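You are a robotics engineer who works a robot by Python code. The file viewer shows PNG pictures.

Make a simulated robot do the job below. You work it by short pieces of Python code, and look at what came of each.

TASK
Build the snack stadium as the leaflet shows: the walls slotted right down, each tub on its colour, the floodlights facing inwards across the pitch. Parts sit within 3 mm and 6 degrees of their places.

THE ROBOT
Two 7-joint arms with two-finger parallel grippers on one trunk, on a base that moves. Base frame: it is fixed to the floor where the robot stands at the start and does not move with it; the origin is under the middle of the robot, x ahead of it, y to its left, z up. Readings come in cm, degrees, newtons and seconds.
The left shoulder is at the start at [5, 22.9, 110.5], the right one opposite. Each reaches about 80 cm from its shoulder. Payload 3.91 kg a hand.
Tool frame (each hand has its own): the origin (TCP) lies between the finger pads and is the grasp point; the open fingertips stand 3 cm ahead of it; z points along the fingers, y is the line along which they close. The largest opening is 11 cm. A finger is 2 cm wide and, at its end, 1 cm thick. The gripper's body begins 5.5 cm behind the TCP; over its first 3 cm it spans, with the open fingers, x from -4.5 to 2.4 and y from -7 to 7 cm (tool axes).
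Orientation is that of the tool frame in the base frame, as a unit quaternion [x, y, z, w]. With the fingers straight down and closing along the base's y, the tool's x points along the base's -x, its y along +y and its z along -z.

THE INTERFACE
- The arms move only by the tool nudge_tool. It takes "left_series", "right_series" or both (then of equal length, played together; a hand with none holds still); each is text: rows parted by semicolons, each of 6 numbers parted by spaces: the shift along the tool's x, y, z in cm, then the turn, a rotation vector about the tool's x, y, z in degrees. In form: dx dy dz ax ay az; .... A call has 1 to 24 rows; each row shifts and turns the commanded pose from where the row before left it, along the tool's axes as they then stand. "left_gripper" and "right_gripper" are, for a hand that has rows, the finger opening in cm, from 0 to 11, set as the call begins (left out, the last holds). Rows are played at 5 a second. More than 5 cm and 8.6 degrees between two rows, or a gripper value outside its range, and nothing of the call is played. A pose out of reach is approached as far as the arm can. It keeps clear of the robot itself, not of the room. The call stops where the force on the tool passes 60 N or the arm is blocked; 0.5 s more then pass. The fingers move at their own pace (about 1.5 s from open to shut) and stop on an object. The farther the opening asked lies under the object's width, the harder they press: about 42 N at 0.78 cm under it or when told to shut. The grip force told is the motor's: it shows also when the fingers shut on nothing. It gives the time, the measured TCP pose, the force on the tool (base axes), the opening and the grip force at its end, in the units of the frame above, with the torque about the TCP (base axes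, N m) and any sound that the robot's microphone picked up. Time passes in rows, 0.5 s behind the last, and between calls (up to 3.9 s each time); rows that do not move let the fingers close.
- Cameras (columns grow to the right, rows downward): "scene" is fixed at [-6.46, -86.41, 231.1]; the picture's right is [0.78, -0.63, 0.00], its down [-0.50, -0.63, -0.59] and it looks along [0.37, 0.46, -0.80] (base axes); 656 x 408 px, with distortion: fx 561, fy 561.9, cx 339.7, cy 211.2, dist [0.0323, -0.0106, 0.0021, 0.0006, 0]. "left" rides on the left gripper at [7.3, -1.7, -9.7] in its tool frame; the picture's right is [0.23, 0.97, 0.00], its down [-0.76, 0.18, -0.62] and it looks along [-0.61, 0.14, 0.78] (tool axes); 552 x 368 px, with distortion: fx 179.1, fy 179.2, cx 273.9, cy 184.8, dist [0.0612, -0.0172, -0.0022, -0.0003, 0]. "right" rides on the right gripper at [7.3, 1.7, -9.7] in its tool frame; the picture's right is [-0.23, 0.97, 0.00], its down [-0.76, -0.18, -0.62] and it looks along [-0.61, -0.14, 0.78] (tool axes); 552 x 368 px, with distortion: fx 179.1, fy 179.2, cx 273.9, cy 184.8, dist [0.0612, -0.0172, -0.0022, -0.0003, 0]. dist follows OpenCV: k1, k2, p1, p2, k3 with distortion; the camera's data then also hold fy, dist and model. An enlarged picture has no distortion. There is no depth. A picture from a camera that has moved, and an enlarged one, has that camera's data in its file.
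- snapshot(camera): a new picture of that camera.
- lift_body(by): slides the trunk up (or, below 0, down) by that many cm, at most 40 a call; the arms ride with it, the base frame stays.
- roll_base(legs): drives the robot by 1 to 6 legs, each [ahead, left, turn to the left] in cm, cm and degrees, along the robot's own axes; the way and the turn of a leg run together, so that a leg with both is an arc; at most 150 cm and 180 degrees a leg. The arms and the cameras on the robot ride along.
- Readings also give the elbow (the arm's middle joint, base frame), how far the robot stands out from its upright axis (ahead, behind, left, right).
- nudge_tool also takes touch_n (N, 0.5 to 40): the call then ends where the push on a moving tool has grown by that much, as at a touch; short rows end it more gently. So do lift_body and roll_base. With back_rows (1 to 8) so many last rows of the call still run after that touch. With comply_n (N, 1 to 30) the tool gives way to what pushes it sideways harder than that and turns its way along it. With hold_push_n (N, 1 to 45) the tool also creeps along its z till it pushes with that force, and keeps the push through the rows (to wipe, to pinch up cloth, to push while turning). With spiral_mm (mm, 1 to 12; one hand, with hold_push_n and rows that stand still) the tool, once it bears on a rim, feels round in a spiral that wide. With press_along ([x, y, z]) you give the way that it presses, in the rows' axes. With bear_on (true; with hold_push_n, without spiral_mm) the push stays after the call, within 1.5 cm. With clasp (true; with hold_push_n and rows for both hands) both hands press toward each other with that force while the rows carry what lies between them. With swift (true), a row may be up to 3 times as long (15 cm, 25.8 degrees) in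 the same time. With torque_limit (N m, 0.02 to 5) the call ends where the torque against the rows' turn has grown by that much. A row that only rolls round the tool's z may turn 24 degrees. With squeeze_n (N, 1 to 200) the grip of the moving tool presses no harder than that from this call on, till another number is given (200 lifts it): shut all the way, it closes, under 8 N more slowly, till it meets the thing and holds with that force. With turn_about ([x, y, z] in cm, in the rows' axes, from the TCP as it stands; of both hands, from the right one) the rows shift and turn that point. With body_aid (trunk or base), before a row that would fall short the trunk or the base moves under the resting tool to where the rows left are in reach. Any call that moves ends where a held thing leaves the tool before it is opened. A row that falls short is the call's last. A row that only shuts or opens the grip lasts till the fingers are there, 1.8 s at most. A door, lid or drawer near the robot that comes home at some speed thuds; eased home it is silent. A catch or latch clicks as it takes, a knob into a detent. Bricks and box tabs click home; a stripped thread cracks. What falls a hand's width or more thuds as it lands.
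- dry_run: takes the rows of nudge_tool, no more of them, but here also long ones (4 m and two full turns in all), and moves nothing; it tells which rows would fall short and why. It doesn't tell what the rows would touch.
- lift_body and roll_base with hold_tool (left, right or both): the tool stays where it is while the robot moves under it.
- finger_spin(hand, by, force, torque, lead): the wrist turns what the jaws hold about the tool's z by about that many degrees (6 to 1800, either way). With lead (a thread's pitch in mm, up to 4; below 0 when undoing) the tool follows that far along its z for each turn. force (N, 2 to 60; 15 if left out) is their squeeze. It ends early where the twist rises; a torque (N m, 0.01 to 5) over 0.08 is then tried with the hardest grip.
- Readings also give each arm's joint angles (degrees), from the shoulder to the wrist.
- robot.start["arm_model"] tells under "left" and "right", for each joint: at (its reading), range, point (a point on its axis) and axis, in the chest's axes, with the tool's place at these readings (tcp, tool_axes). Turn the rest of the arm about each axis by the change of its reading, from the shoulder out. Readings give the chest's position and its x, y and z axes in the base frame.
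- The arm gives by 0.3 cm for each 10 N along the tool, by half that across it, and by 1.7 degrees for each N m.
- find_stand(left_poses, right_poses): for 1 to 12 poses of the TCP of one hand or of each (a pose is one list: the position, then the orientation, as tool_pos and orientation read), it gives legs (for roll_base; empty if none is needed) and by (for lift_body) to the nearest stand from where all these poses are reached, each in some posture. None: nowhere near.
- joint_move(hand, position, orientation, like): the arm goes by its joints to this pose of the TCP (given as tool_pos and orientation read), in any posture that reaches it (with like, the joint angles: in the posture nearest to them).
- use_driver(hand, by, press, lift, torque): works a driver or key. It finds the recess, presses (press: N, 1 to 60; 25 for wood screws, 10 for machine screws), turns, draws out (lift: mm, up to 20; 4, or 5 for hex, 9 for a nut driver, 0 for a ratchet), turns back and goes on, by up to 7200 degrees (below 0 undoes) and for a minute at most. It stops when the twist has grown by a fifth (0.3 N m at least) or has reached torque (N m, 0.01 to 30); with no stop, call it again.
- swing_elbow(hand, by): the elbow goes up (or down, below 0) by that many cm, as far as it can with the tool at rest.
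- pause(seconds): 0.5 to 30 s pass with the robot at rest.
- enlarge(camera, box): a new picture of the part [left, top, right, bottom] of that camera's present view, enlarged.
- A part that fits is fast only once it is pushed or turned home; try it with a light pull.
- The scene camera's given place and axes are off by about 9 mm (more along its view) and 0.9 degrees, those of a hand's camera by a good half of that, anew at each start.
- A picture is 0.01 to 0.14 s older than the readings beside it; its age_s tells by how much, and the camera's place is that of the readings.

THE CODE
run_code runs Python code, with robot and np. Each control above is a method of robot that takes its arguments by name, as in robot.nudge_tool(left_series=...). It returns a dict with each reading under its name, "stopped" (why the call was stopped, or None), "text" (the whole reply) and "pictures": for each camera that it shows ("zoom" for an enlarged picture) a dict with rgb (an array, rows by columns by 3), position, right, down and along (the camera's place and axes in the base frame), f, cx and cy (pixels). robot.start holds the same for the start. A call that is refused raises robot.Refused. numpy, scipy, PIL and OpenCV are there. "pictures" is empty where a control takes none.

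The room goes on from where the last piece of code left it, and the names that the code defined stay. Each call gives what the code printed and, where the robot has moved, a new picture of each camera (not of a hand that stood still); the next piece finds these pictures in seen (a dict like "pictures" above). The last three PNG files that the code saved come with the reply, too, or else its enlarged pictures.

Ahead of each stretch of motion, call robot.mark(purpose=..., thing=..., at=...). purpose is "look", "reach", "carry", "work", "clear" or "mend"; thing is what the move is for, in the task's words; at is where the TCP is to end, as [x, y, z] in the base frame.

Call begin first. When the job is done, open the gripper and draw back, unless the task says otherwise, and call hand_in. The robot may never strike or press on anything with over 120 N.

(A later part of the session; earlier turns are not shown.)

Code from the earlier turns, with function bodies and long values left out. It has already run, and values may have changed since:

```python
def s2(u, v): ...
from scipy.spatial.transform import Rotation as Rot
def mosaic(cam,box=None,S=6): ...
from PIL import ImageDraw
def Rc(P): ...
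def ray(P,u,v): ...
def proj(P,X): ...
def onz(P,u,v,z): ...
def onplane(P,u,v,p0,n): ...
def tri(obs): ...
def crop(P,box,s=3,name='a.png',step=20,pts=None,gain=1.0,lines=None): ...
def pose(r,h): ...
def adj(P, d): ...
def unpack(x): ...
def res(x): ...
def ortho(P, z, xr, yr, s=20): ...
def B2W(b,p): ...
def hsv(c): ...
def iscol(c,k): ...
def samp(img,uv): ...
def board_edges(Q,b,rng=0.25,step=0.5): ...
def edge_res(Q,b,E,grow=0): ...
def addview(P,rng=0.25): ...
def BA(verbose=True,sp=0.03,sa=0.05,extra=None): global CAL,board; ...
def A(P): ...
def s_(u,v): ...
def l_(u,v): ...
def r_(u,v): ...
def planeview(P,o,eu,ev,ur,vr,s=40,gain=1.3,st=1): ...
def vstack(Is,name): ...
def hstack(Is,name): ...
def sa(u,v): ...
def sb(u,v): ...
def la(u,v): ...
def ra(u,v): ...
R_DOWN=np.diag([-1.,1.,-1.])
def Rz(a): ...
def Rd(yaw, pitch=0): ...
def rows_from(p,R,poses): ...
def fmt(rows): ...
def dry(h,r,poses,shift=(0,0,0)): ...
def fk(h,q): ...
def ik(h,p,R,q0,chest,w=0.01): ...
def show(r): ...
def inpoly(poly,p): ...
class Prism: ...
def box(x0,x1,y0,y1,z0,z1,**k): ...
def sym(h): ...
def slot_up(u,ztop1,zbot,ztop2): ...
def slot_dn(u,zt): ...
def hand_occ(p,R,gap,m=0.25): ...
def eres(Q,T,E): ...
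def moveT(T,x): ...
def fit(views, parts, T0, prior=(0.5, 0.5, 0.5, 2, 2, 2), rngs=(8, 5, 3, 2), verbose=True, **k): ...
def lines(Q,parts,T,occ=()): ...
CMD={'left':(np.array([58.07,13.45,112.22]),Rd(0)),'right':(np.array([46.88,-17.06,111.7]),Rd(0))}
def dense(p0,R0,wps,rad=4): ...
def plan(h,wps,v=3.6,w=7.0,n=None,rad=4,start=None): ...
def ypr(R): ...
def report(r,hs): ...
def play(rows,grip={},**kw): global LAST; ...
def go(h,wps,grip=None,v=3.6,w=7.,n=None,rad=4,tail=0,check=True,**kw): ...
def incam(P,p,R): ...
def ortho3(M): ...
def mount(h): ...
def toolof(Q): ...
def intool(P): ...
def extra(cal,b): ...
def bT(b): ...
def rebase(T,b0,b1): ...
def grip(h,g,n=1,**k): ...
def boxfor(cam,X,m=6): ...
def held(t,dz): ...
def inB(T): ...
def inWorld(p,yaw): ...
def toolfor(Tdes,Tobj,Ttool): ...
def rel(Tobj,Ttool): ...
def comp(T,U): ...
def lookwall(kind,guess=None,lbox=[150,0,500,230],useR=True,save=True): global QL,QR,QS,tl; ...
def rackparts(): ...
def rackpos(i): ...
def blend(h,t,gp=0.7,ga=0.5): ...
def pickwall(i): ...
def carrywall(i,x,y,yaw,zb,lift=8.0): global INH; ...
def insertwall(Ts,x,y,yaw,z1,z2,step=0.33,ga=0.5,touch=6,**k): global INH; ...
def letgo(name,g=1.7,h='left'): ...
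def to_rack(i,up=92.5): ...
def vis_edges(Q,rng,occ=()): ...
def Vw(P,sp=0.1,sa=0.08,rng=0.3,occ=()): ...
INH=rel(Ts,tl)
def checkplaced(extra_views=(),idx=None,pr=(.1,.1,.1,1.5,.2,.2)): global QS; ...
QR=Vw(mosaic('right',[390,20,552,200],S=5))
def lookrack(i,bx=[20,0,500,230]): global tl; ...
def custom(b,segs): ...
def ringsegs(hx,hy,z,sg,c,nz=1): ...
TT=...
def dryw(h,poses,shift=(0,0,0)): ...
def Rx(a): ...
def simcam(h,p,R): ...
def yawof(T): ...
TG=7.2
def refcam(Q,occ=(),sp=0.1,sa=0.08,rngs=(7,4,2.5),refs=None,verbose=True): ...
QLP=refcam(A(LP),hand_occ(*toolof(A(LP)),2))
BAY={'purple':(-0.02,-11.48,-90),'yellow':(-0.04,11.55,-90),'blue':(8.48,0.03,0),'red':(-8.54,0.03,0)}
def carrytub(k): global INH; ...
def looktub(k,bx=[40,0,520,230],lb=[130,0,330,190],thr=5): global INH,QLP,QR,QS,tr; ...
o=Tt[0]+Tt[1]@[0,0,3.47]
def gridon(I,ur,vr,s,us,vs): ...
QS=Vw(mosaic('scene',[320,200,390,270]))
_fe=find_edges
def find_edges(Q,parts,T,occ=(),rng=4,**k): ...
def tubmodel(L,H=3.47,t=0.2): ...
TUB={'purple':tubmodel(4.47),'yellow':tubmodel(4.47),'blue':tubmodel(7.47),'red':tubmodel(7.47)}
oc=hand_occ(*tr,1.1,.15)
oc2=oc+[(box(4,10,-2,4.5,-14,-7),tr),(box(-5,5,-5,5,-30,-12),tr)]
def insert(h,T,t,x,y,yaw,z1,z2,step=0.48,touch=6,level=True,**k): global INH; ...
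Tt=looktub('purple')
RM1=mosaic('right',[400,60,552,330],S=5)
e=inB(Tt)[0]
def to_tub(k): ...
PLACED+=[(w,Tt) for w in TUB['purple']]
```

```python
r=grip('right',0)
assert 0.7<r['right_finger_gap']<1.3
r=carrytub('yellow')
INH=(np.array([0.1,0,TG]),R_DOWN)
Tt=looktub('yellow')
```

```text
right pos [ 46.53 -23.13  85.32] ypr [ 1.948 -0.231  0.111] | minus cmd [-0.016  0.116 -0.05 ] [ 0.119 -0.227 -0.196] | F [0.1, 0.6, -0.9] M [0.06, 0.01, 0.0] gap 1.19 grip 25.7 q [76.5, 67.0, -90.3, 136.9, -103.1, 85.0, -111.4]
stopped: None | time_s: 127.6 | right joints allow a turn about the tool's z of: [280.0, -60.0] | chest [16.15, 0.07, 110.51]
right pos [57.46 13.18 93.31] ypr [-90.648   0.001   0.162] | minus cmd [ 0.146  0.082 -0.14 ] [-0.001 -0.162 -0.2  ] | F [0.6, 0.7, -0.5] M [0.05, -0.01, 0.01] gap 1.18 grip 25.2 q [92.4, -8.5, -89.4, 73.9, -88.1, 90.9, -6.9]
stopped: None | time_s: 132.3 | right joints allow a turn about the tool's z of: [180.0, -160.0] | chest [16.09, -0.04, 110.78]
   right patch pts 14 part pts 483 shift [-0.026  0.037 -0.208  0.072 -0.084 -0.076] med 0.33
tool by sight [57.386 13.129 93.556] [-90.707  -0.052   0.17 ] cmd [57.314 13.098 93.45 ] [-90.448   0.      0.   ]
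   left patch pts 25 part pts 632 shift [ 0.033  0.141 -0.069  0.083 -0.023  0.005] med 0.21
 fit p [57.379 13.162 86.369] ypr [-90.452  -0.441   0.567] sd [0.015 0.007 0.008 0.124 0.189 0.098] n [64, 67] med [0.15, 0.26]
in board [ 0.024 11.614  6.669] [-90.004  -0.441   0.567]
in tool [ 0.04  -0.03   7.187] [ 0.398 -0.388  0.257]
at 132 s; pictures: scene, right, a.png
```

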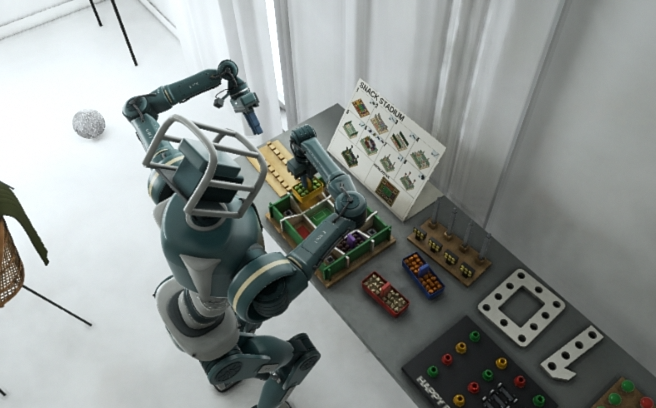

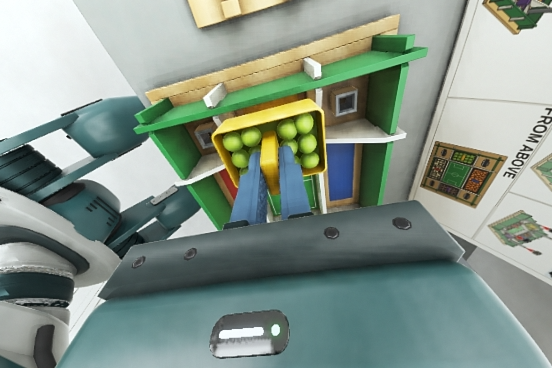

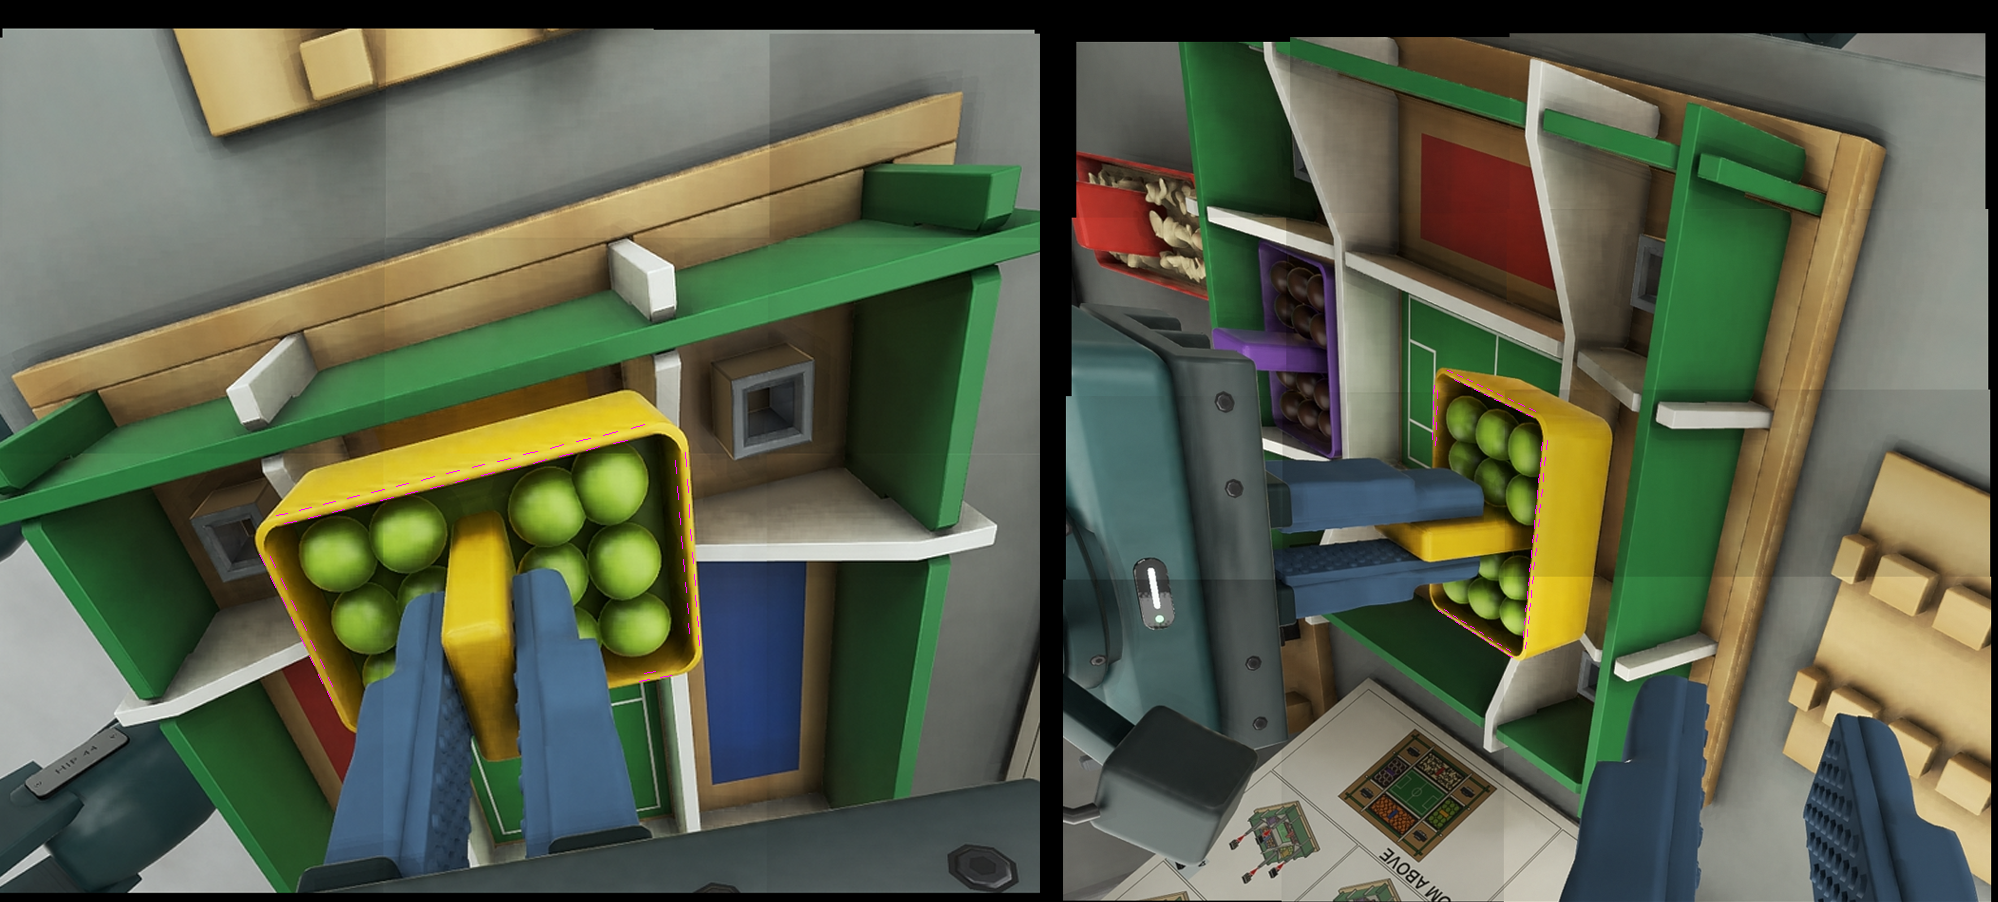

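```python
r=insert('right',Tt,tr,-0.02,11.53,-90,6.35,-0.08,touch=5)
Tt=looktub('yellow')
```

```text
right pos [57.35 13.1  87.04] ypr [-90.649   0.322  -0.326] | minus cmd [-0.043  0.092  0.233] [0.085 0.078 0.058] | F [-1.2, -0.5, -0.3] M [0.0, 0.0, 0.01] gap 1.18 grip 25.7 q [86.2, -8.5, -94.3, 73.4, -92.3, 85.1, -7.3]
stopped: stopped in row 15 (right hand): the force on the tool changed by as much as was asked; the commanded pose now lies on the row's line, as far along as the tool got | time_s: 136.1 | right joints allow a turn about the tool's z of: [180.0, -160.0] | stopped in row 15 (right hand): the force on the tool changed by as much as was asked; the commanded pose now lies on the row's line, as far along as the tool got | chest [16.09, -0.05, 110.78]
   right patch pts 7 part pts 479 shift [ 0.062  0.004  0.019  0.048 -0.077  0.05 ] med 0.39
tool by sight [57.368 13.062 87.053] [-90.667   0.348  -0.318] cmd [57.35 13.1  87.04] [-90.649   0.322  -0.326]
   left patch pts 31 part pts 451 shift [ 0.047  0.125 -0.055  0.067 -0.064  0.011] med 0.2
 fit p [57.33  13.098 79.845] ypr [-90.394   0.114   0.194] sd [0.023 0.011 0.02  0.269 0.49  0.213] n [36, 19] med [0.57, 0.46]
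in board [-0.023 11.549  0.145] [-89.945   0.114   0.194]
in tool [-0.008  0.002  7.208] [ 0.512 -0.234  0.273]
at 136 s; pictures: scene, right, a.png
```

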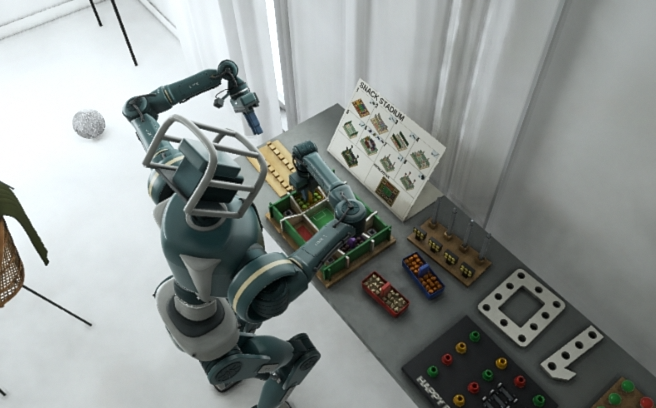

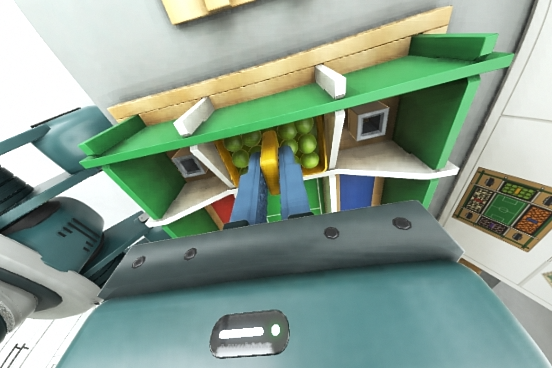

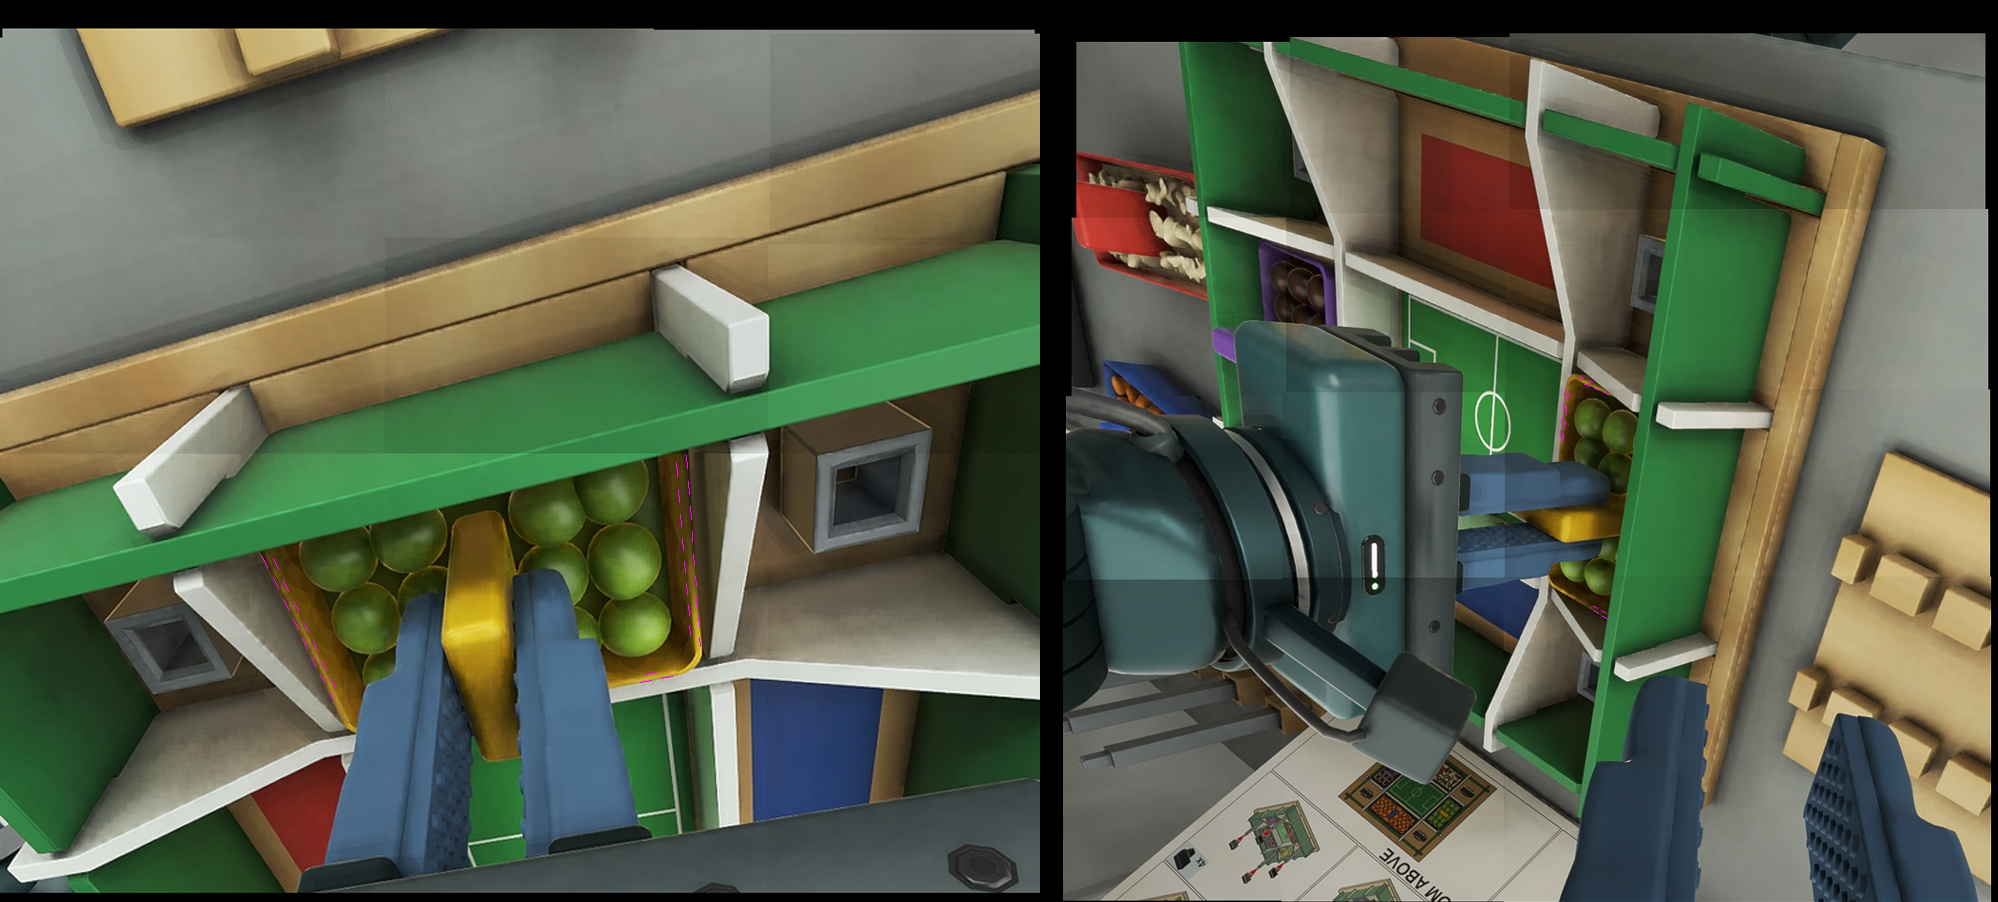

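```python
CMD['right']=(tr[0]-[0,0,0.03],tr[1])
PLACED+=[(w,inWorld([-0.02,11.55,0.06],-90)) for w in TUB['yellow']]
r=letgo('yellow tub',2.6,'right')
r=to_tub('blue')
```

```text
right pos [57.36 13.11 87.02] ypr [-90.649   0.322  -0.326] | minus cmd [-0.008  0.048 -0.003] [-0.026  0.008  0.018] | F [-0.2, 0.7, 0.2] M [-0.05, 0.03, -0.03] gap 2.57 grip 0.0 q [86.2, -8.5, -94.3, 73.3, -92.3, 85.0, -7.3]
stopped: None | time_s: 136.7 | right joints allow a turn about the tool's z of: [180.0, -160.0] | chest [16.09, -0.05, 110.78]
right pos [ 68.49 -30.82  85.23] ypr [-7.224  0.129  0.222] | minus cmd [-0.036  0.113 -0.14 ] [ 0.236  0.1   -0.052] | F [-0.2, 0.8, 0.3] M [0.0, 0.0, 0.0] gap 2.57 grip 0.1 q [82.5, 49.8, -90.8, 82.2, -93.8, 82.9, -140.2]
stopped: None | time_s: 140.9 | right joints allow a turn about the tool's z of: [310.0, -30.0] | chest [16.14, -0.08, 110.88]
at 141 s; pictures: scene, right
```

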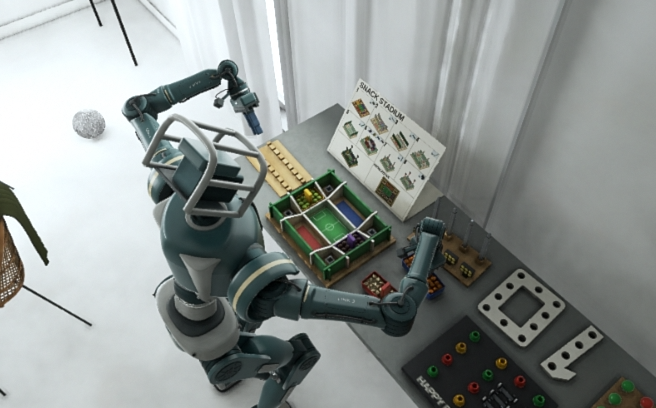

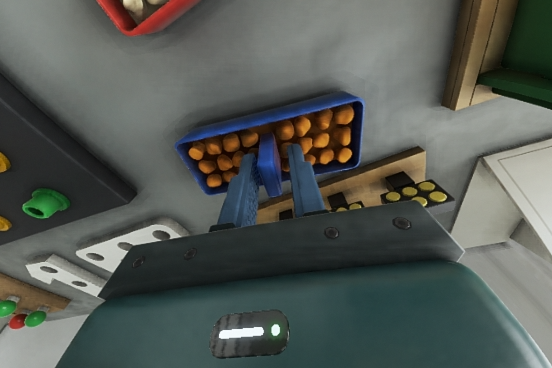

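```python
r=grip('right',0)
assert 0.7<r['right_finger_gap']<1.3
r=carrytub('blue')
INH=(np.array([0.03,0,TG]),R_DOWN)
Tt=looktub('blue')
```

```text
right pos [ 68.48 -30.8   85.22] ypr [-7.224  0.007  0.114] | minus cmd [-0.046  0.133 -0.15 ] [ 0.114 -0.007 -0.052] | F [0.1, -0.7, 0.5] M [-0.01, 0.0, -0.02] gap 1.13 grip 26.3 q [82.5, 49.8, -90.8, 82.3, -93.9, 82.9, -140.2]
stopped: None | time_s: 142.0 | right joints allow a turn about the tool's z of: [310.0, -30.0] | chest [16.14, -0.08, 110.87]
right pos [65.72  1.57 93.35] ypr [-0.802  0.116  0.228] | minus cmd [-0.023  0.058 -0.1  ] [ 0.23   0.114 -0.354] | F [1.3, -0.1, -0.7] M [-0.02, 0.01, 0.0] gap 1.12 grip 26.6 q [91.3, 8.1, -88.3, 74.7, -88.9, 91.9, -112.7]
stopped: None | time_s: 146.2 | right joints allow a turn about the tool's z of: [280.0, -50.0] | chest [16.17, -0.03, 110.45]
   right patch pts 0 part pts 419 shift [ 0.096  0.045 -0.107  0.103 -0.019  0.096] med 0.23
tool by sight [65.693  1.506 93.431] [-0.683  0.227  0.429] cmd [65.743  1.512 93.45 ] [-0.448  0.     0.   ]
   left patch pts 39 part pts 811 shift [ 0.043  0.145 -0.069  0.083 -0.026 -0.003] med 0.19
 fit p [65.658  1.593 86.325] ypr [-0.436  0.504  0.781] sd [0.009 0.005 0.006 0.055 0.101 0.044] n [106, 108] med [0.19, 0.26]
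in board [8.394 0.11  6.625] [0.013 0.504 0.781]
in tool [0.008 0.033 7.106] [0.35  0.279 0.244]
at 146 s; pictures: scene, right, a.png
```

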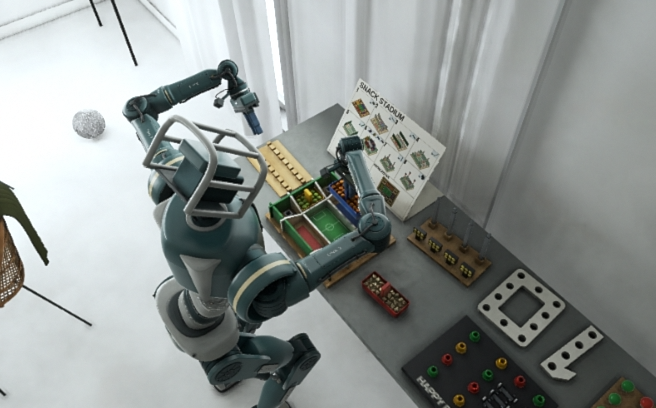

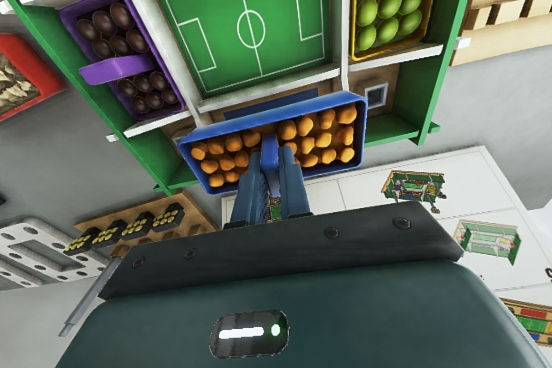

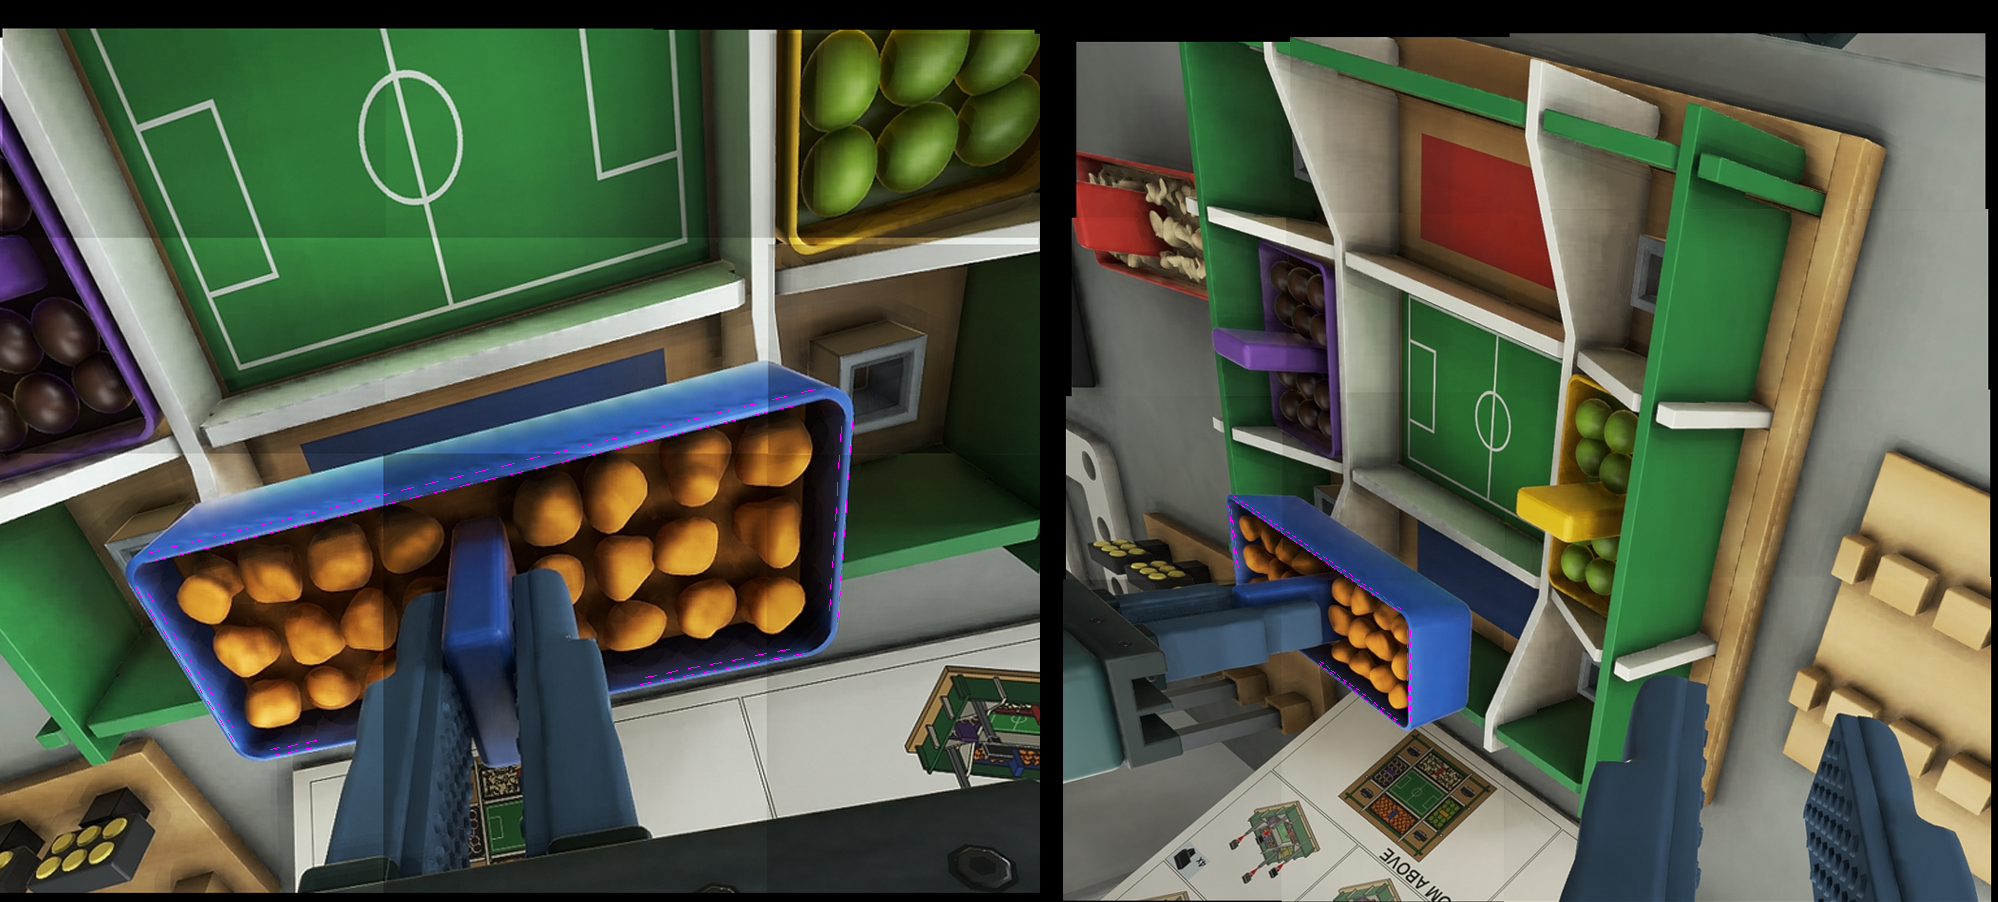

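```python
r=insert('right',Tt,tr,*BAY['blue'],6.35,-0.05,touch=5)
Tt=looktub('blue')
```

```text
right pos [65.86  1.46 86.66] ypr [-0.573 -0.002 -0.344] | minus cmd [ 0.124 -0.044 -0.096] [-0.141  0.128  0.113] | F [1.3, 0.0, 2.1] M [0.16, 0.08, 0.04] gap 1.12 grip 26.5 q [85.6, 7.5, -92.4, 73.6, -93.6, 86.2, -113.0]
stopped: None | time_s: 149.5 | right joints allow a turn about the tool's z of: [300.0, -50.0] | chest [16.15, -0.04, 110.46]
   right patch pts 0 part pts 454 shift [ 0.026 -0.005 -0.102  0.063 -0.069 -0.001] med 0.29
tool by sight [65.8    1.486 86.836] [-0.692 -0.013 -0.277] cmd [65.736  1.504 86.756] [-0.686 -0.128 -0.201]
   left patch pts 37 part pts 831 shift [ 0.045  0.151 -0.07   0.093 -0.02  -0.008] med 0.18
 fit p [65.869  1.456 79.756] ypr [-0.481 -0.831  0.012] sd [0.012 0.005 0.009 0.117 0.141 0.06 ] n [106, 93] med [0.24, 0.41]
in board [ 8.606 -0.025  0.056] [-0.033 -0.831  0.012]
in tool [-0.068  0.006  7.08 ] [ 0.29  -0.818  0.208]
at 150 s; pictures: scene, right, a.png
```

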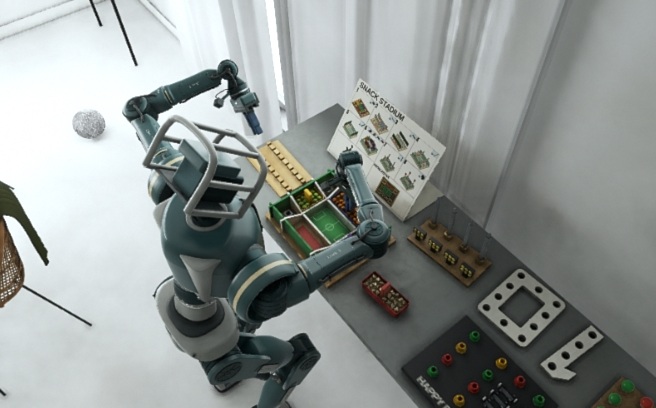

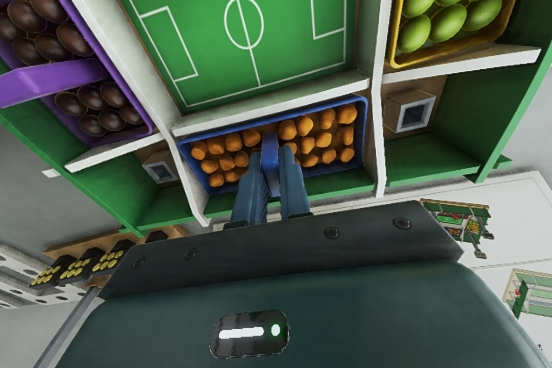

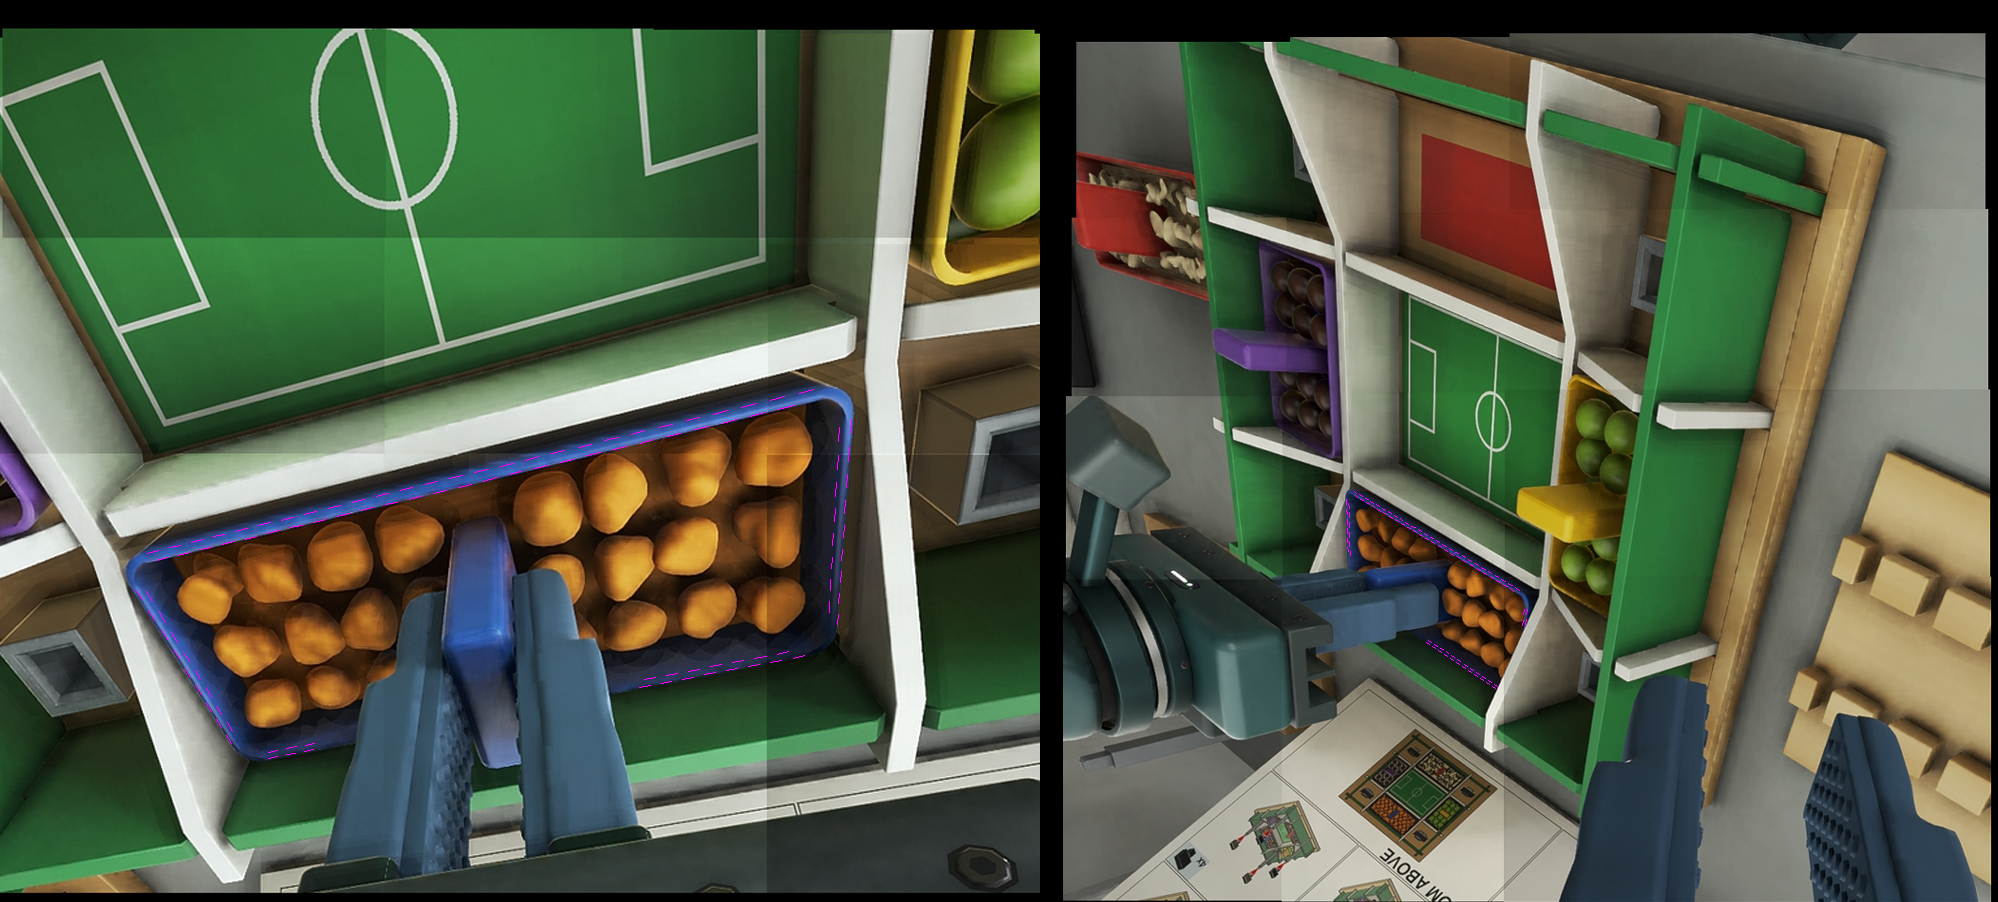

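```python
CMD['right']=(tr[0]-[0.03,0,0.08],tr[1])
PLACED+=[(w,inWorld([8.56,-0.02,0.06],0)) for w in TUB['blue']]
r=letgo('blue tub',2.6,'right')
r=to_tub('red')
```

```text
right pos [66.    1.42 86.69] ypr [-0.685 -0.462 -0.685] | minus cmd [ 0.23  -0.066 -0.066] [-0.413 -0.444  0.005] | F [-0.5, -0.4, 0.9] M [-0.03, -0.02, -0.02] gap 2.63 grip 0.0 q [85.6, 7.5, -92.6, 73.8, -93.9, 86.0, -112.8]
stopped: None | time_s: 150.4 | right joints allow a turn about the tool's z of: [300.0, -50.0] | chest [16.17, -0.03, 110.45]
right pos [ 55.13 -28.9   85.37] ypr [ 4.929 -0.458 -0.02 ] | minus cmd [ 0.1   -0.006  0.   ] [ 0.019 -0.458  0.11 ] | F [-0.7, 0.4, -0.2] M [0.01, 0.0, 0.01] gap 2.63 grip 0.1 q [82.7, 67.2, -93.8, 117.5, -97.8, 81.8, -134.0]
stopped: None | time_s: 154.0 | right joints allow a turn about the tool's z of: [300.0, -30.0] | chest [16.12, -0.12, 110.63]
at 154 s; pictures: scene, right
```

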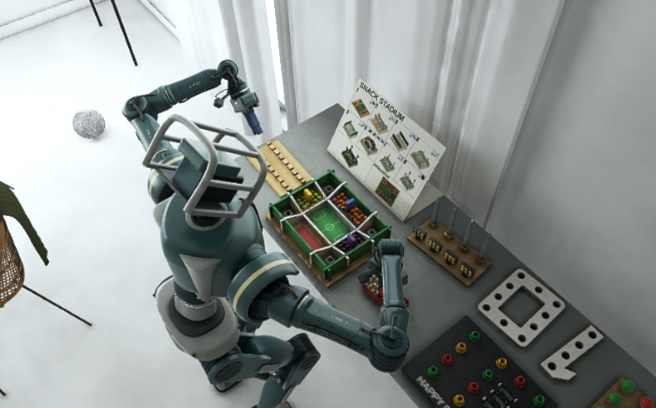

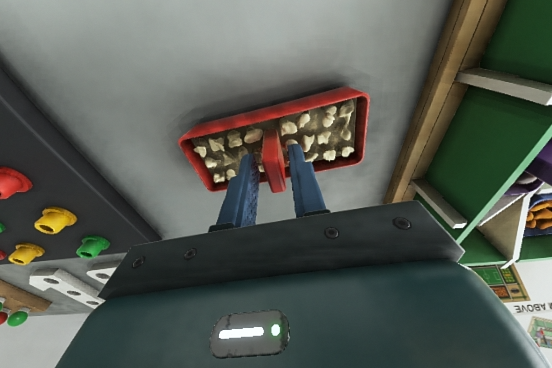

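```python
r=grip('right',0)
assert 0.7<r['right_finger_gap']<1.3
r=carrytub('red')
INH=(np.array([0.05,0,TG]),R_DOWN)
Tt=looktub('red')
```

```text
right pos [ 55.13 -28.89  85.38] ypr [ 4.929 -0.458 -0.02 ] | minus cmd [0.1   0.004 0.01 ] [ 0.019 -0.458  0.11 ] | F [0.1, 0.2, 1.7] M [0.03, 0.03, -0.03] gap 1.16 grip 26.5 q [82.7, 67.2, -93.8, 117.5, -97.8, 81.8, -134.0]
stopped: None | time_s: 155.1 | right joints allow a turn about the tool's z of: [300.0, -30.0] | chest [16.12, -0.11, 110.63]
right pos [48.74  1.56 93.31] ypr [ 0.001 -0.458 -0.229] | minus cmd [ 0.016 -0.085 -0.14 ] [-0.231 -0.457  0.448] | F [0.0, -0.9, 0.3] M [-0.02, 0.0, 0.01] gap 1.15 grip 26.1 q [93.5, 13.6, -90.0, 113.3, -87.1, 89.6, -80.3]
stopped: None | time_s: 159.5 | right joints allow a turn about the tool's z of: [250.0, -90.0] | chest [16.19, 0.0, 110.61]
   right patch pts 2 part pts 567 shift [-0.011 -0.069 -0.121  0.147  0.029 -0.094] med 0.24
tool by sight [48.693  1.566 93.318] [-0.09  -0.446 -0.075] cmd [48.724  1.645 93.45 ] [-0.448  0.     0.   ]
   left patch pts 0 part pts 816 shift [ 0.036  0.153 -0.075  0.093 -0.005 -0.009] med 0.16
 fit p [48.529  1.556 86.086] ypr [-0.408  2.072 -0.411] sd [0.011 0.007 0.01  0.08  0.181 0.056] n [75, 110] med [0.44, 0.8]
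in board [-8.734 -0.061  6.386] [ 0.04   2.072 -0.411]
in tool [ 0.22  -0.001  7.23 ] [-0.332  2.519 -0.308]
at 160 s; pictures: scene, right, a.png
```

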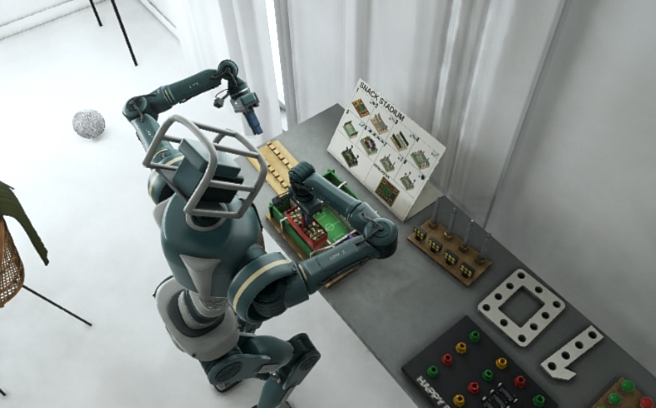

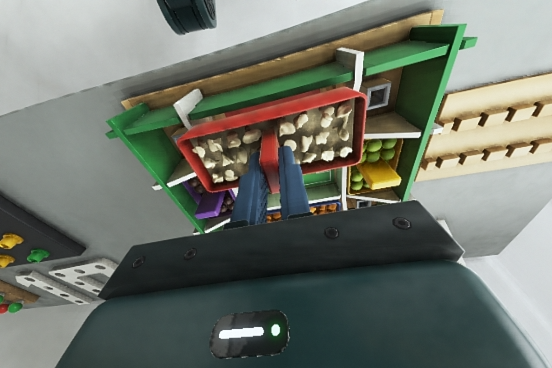

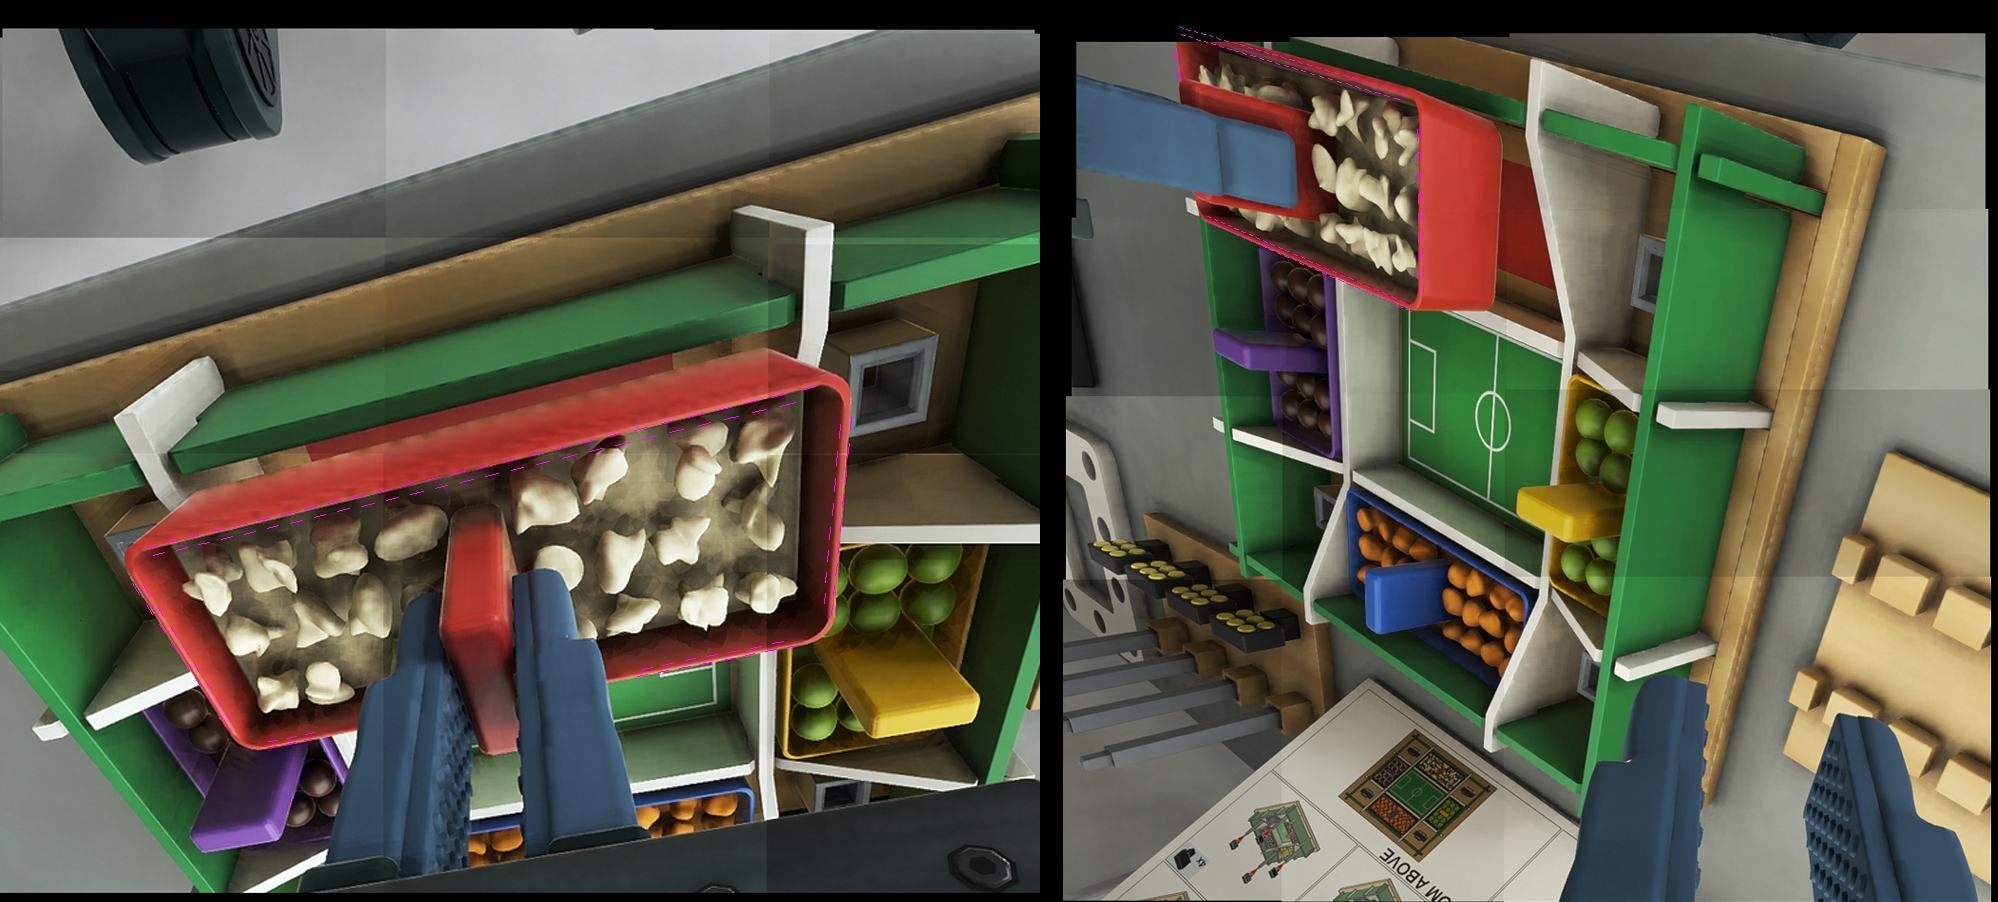

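```python
QS=Vw(mosaic('scene',[270,190,350,270]))
oc=hand_occ(*tr,1.1,.15); oc2=oc+[(box(4,10,-2,4.5,-14,-7),tr),(box(-5,5,-5,5,-30,-12),tr)]
for x0 in(0.15,0.3):
    Tt=fit([(QR,oc+PLACED),(QLP,oc2+PLACED)],TUB['red'],comp(tr,(np.array([x0,0,TG]),R_DOWN)),prior=(.2,.1,.1,.2,.3,.3),rngs=(12,8,5,3),step=.25); print(inB(Tt),rel(Tt,tr)[0])
o=Tt[0]+Tt[1]@[0,0,3.47]
hstack([gridon(planeview(Q,o,Tt[1][:,0],Tt[1][:,1],(-4.2,4.2),(-8.2,8.2),60,st=.5),(-4.2,4.2),(-8.2,8.2),60,(-3,3),(-7.5,7.5)) for Q in(QR,QLP,QS)],'a.png')
```

```text
fit p [48.599  1.564 86.092] ypr [-0.062 -1.199 -0.224] sd [0.01  0.005 0.007 0.064 0.139 0.039] n [106, 103] med [0.17, 1.27]
(array([-8.664, -0.052,  6.392]), array([ 0.386, -1.199, -0.224])) [0.151 0.008 7.225]
 fit p [48.463  1.556 86.083] ypr [-0.219  0.586 -0.341] sd [0.01  0.005 0.007 0.056 0.13  0.042] n [107, 102] med [0.24, 0.67]
(array([-8.8  , -0.061,  6.383]), array([ 0.229,  0.586, -0.341])) [ 0.286 -0.001  7.233]
at 160 s; pictures: a.png
```

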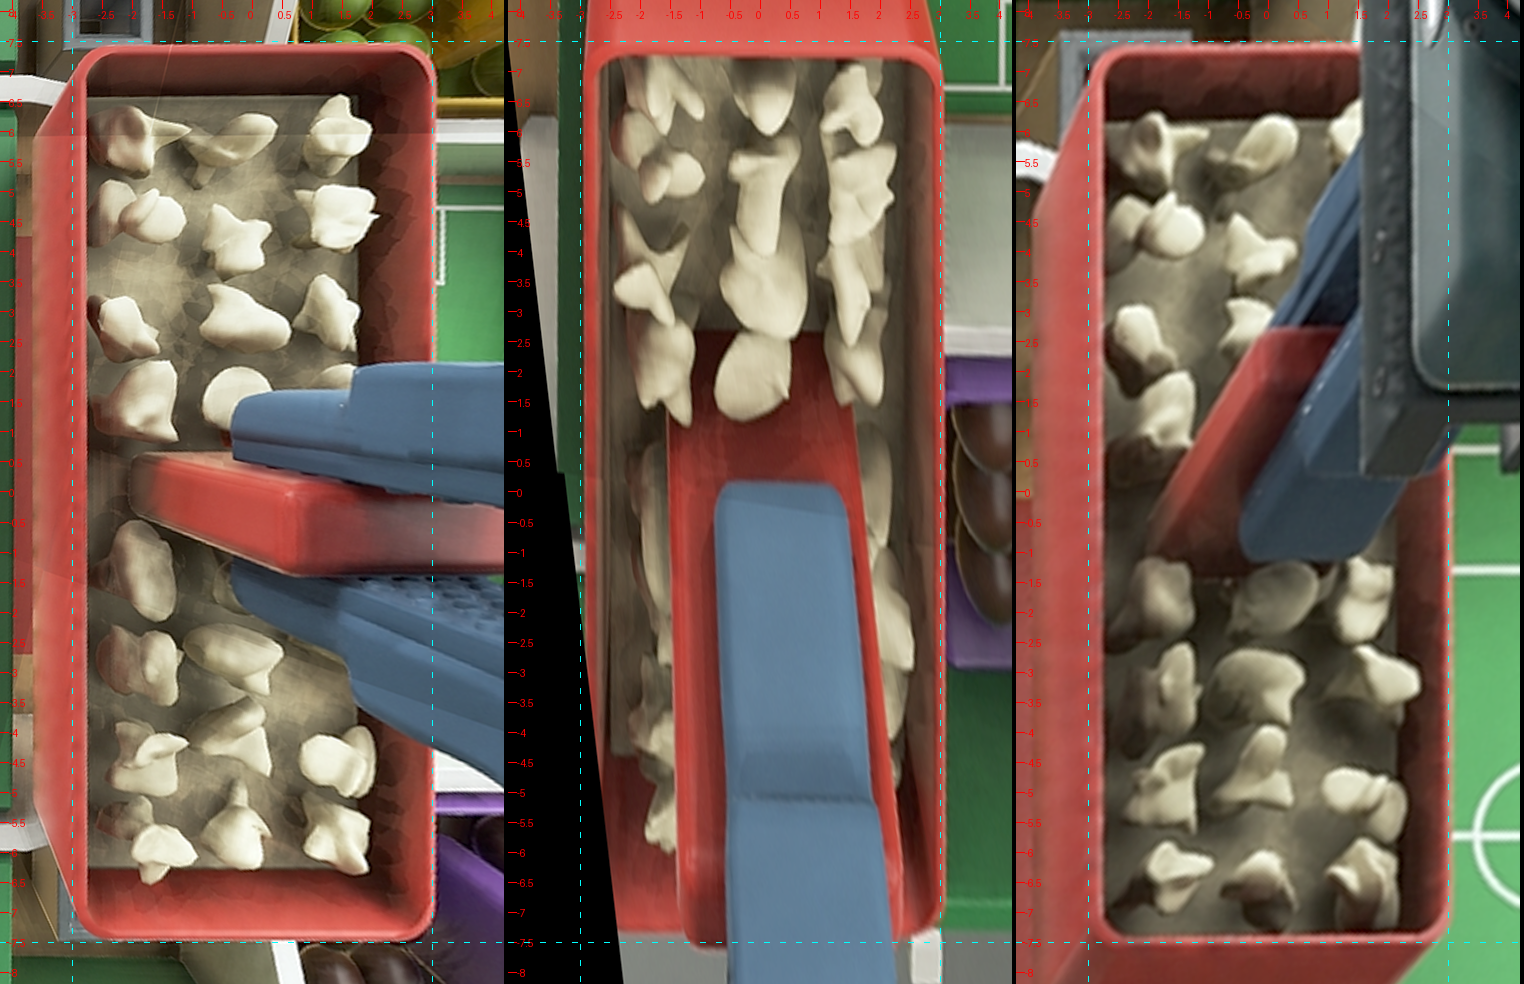

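```python
Tt=inWorld([-8.71,-0.06,6.39],0.25)
r=insert('right',Tt,tr,*BAY['red'],6.2,-0.1,touch=5)
Tt=looktub('red')
```

```text
right pos [48.84  1.62 86.97] ypr [ 0.001 -0.458 -0.229] | minus cmd [-0.024 -0.034  0.142] [-0.154 -0.012  0.189] | F [0.1, 0.2, 1.1] M [0.03, 0.01, 0.02] gap 1.15 grip 26.5 q [87.5, 13.2, -96.4, 112.2, -95.4, 84.6, -80.5]
stopped: stopped in row 15 (right hand): the force on the tool changed by as much as was asked; the commanded pose now lies on the row's line, as far along as the tool got | time_s: 163.3 | right joints allow a turn about the tool's z of: [260.0, -90.0] | stopped in row 15 (right hand): the force on the tool changed by as much as was asked; the commanded pose now lies on the row's line, as far along as the tool got | chest [16.19, 0.0, 110.6]
   right patch pts 0 part pts 506 shift [-0.099  0.125 -0.066  0.128 -0.063  0.02 ] med 0.36
tool by sight [48.898  1.652 87.019] [-0.101 -0.364 -0.09 ] cmd [48.84  1.62 86.97] [ 0.001 -0.458 -0.229]
   left patch pts 0 part pts 826 shift [ 0.025  0.133 -0.076  0.067 -0.006  0.002] med 0.16
 fit p [48.816  1.643 79.692] ypr [-0.038 -0.036 -0.009] sd [0.012 0.005 0.008 0.111 0.221 0.058] n [54, 99] med [0.15, 0.17]
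in board [-8.447  0.028 -0.008] [ 0.411 -0.036 -0.009]
in tool [0.128 0.003 7.327] [0.081 0.329 0.064]
at 163 s; pictures: scene, right, a.png
```

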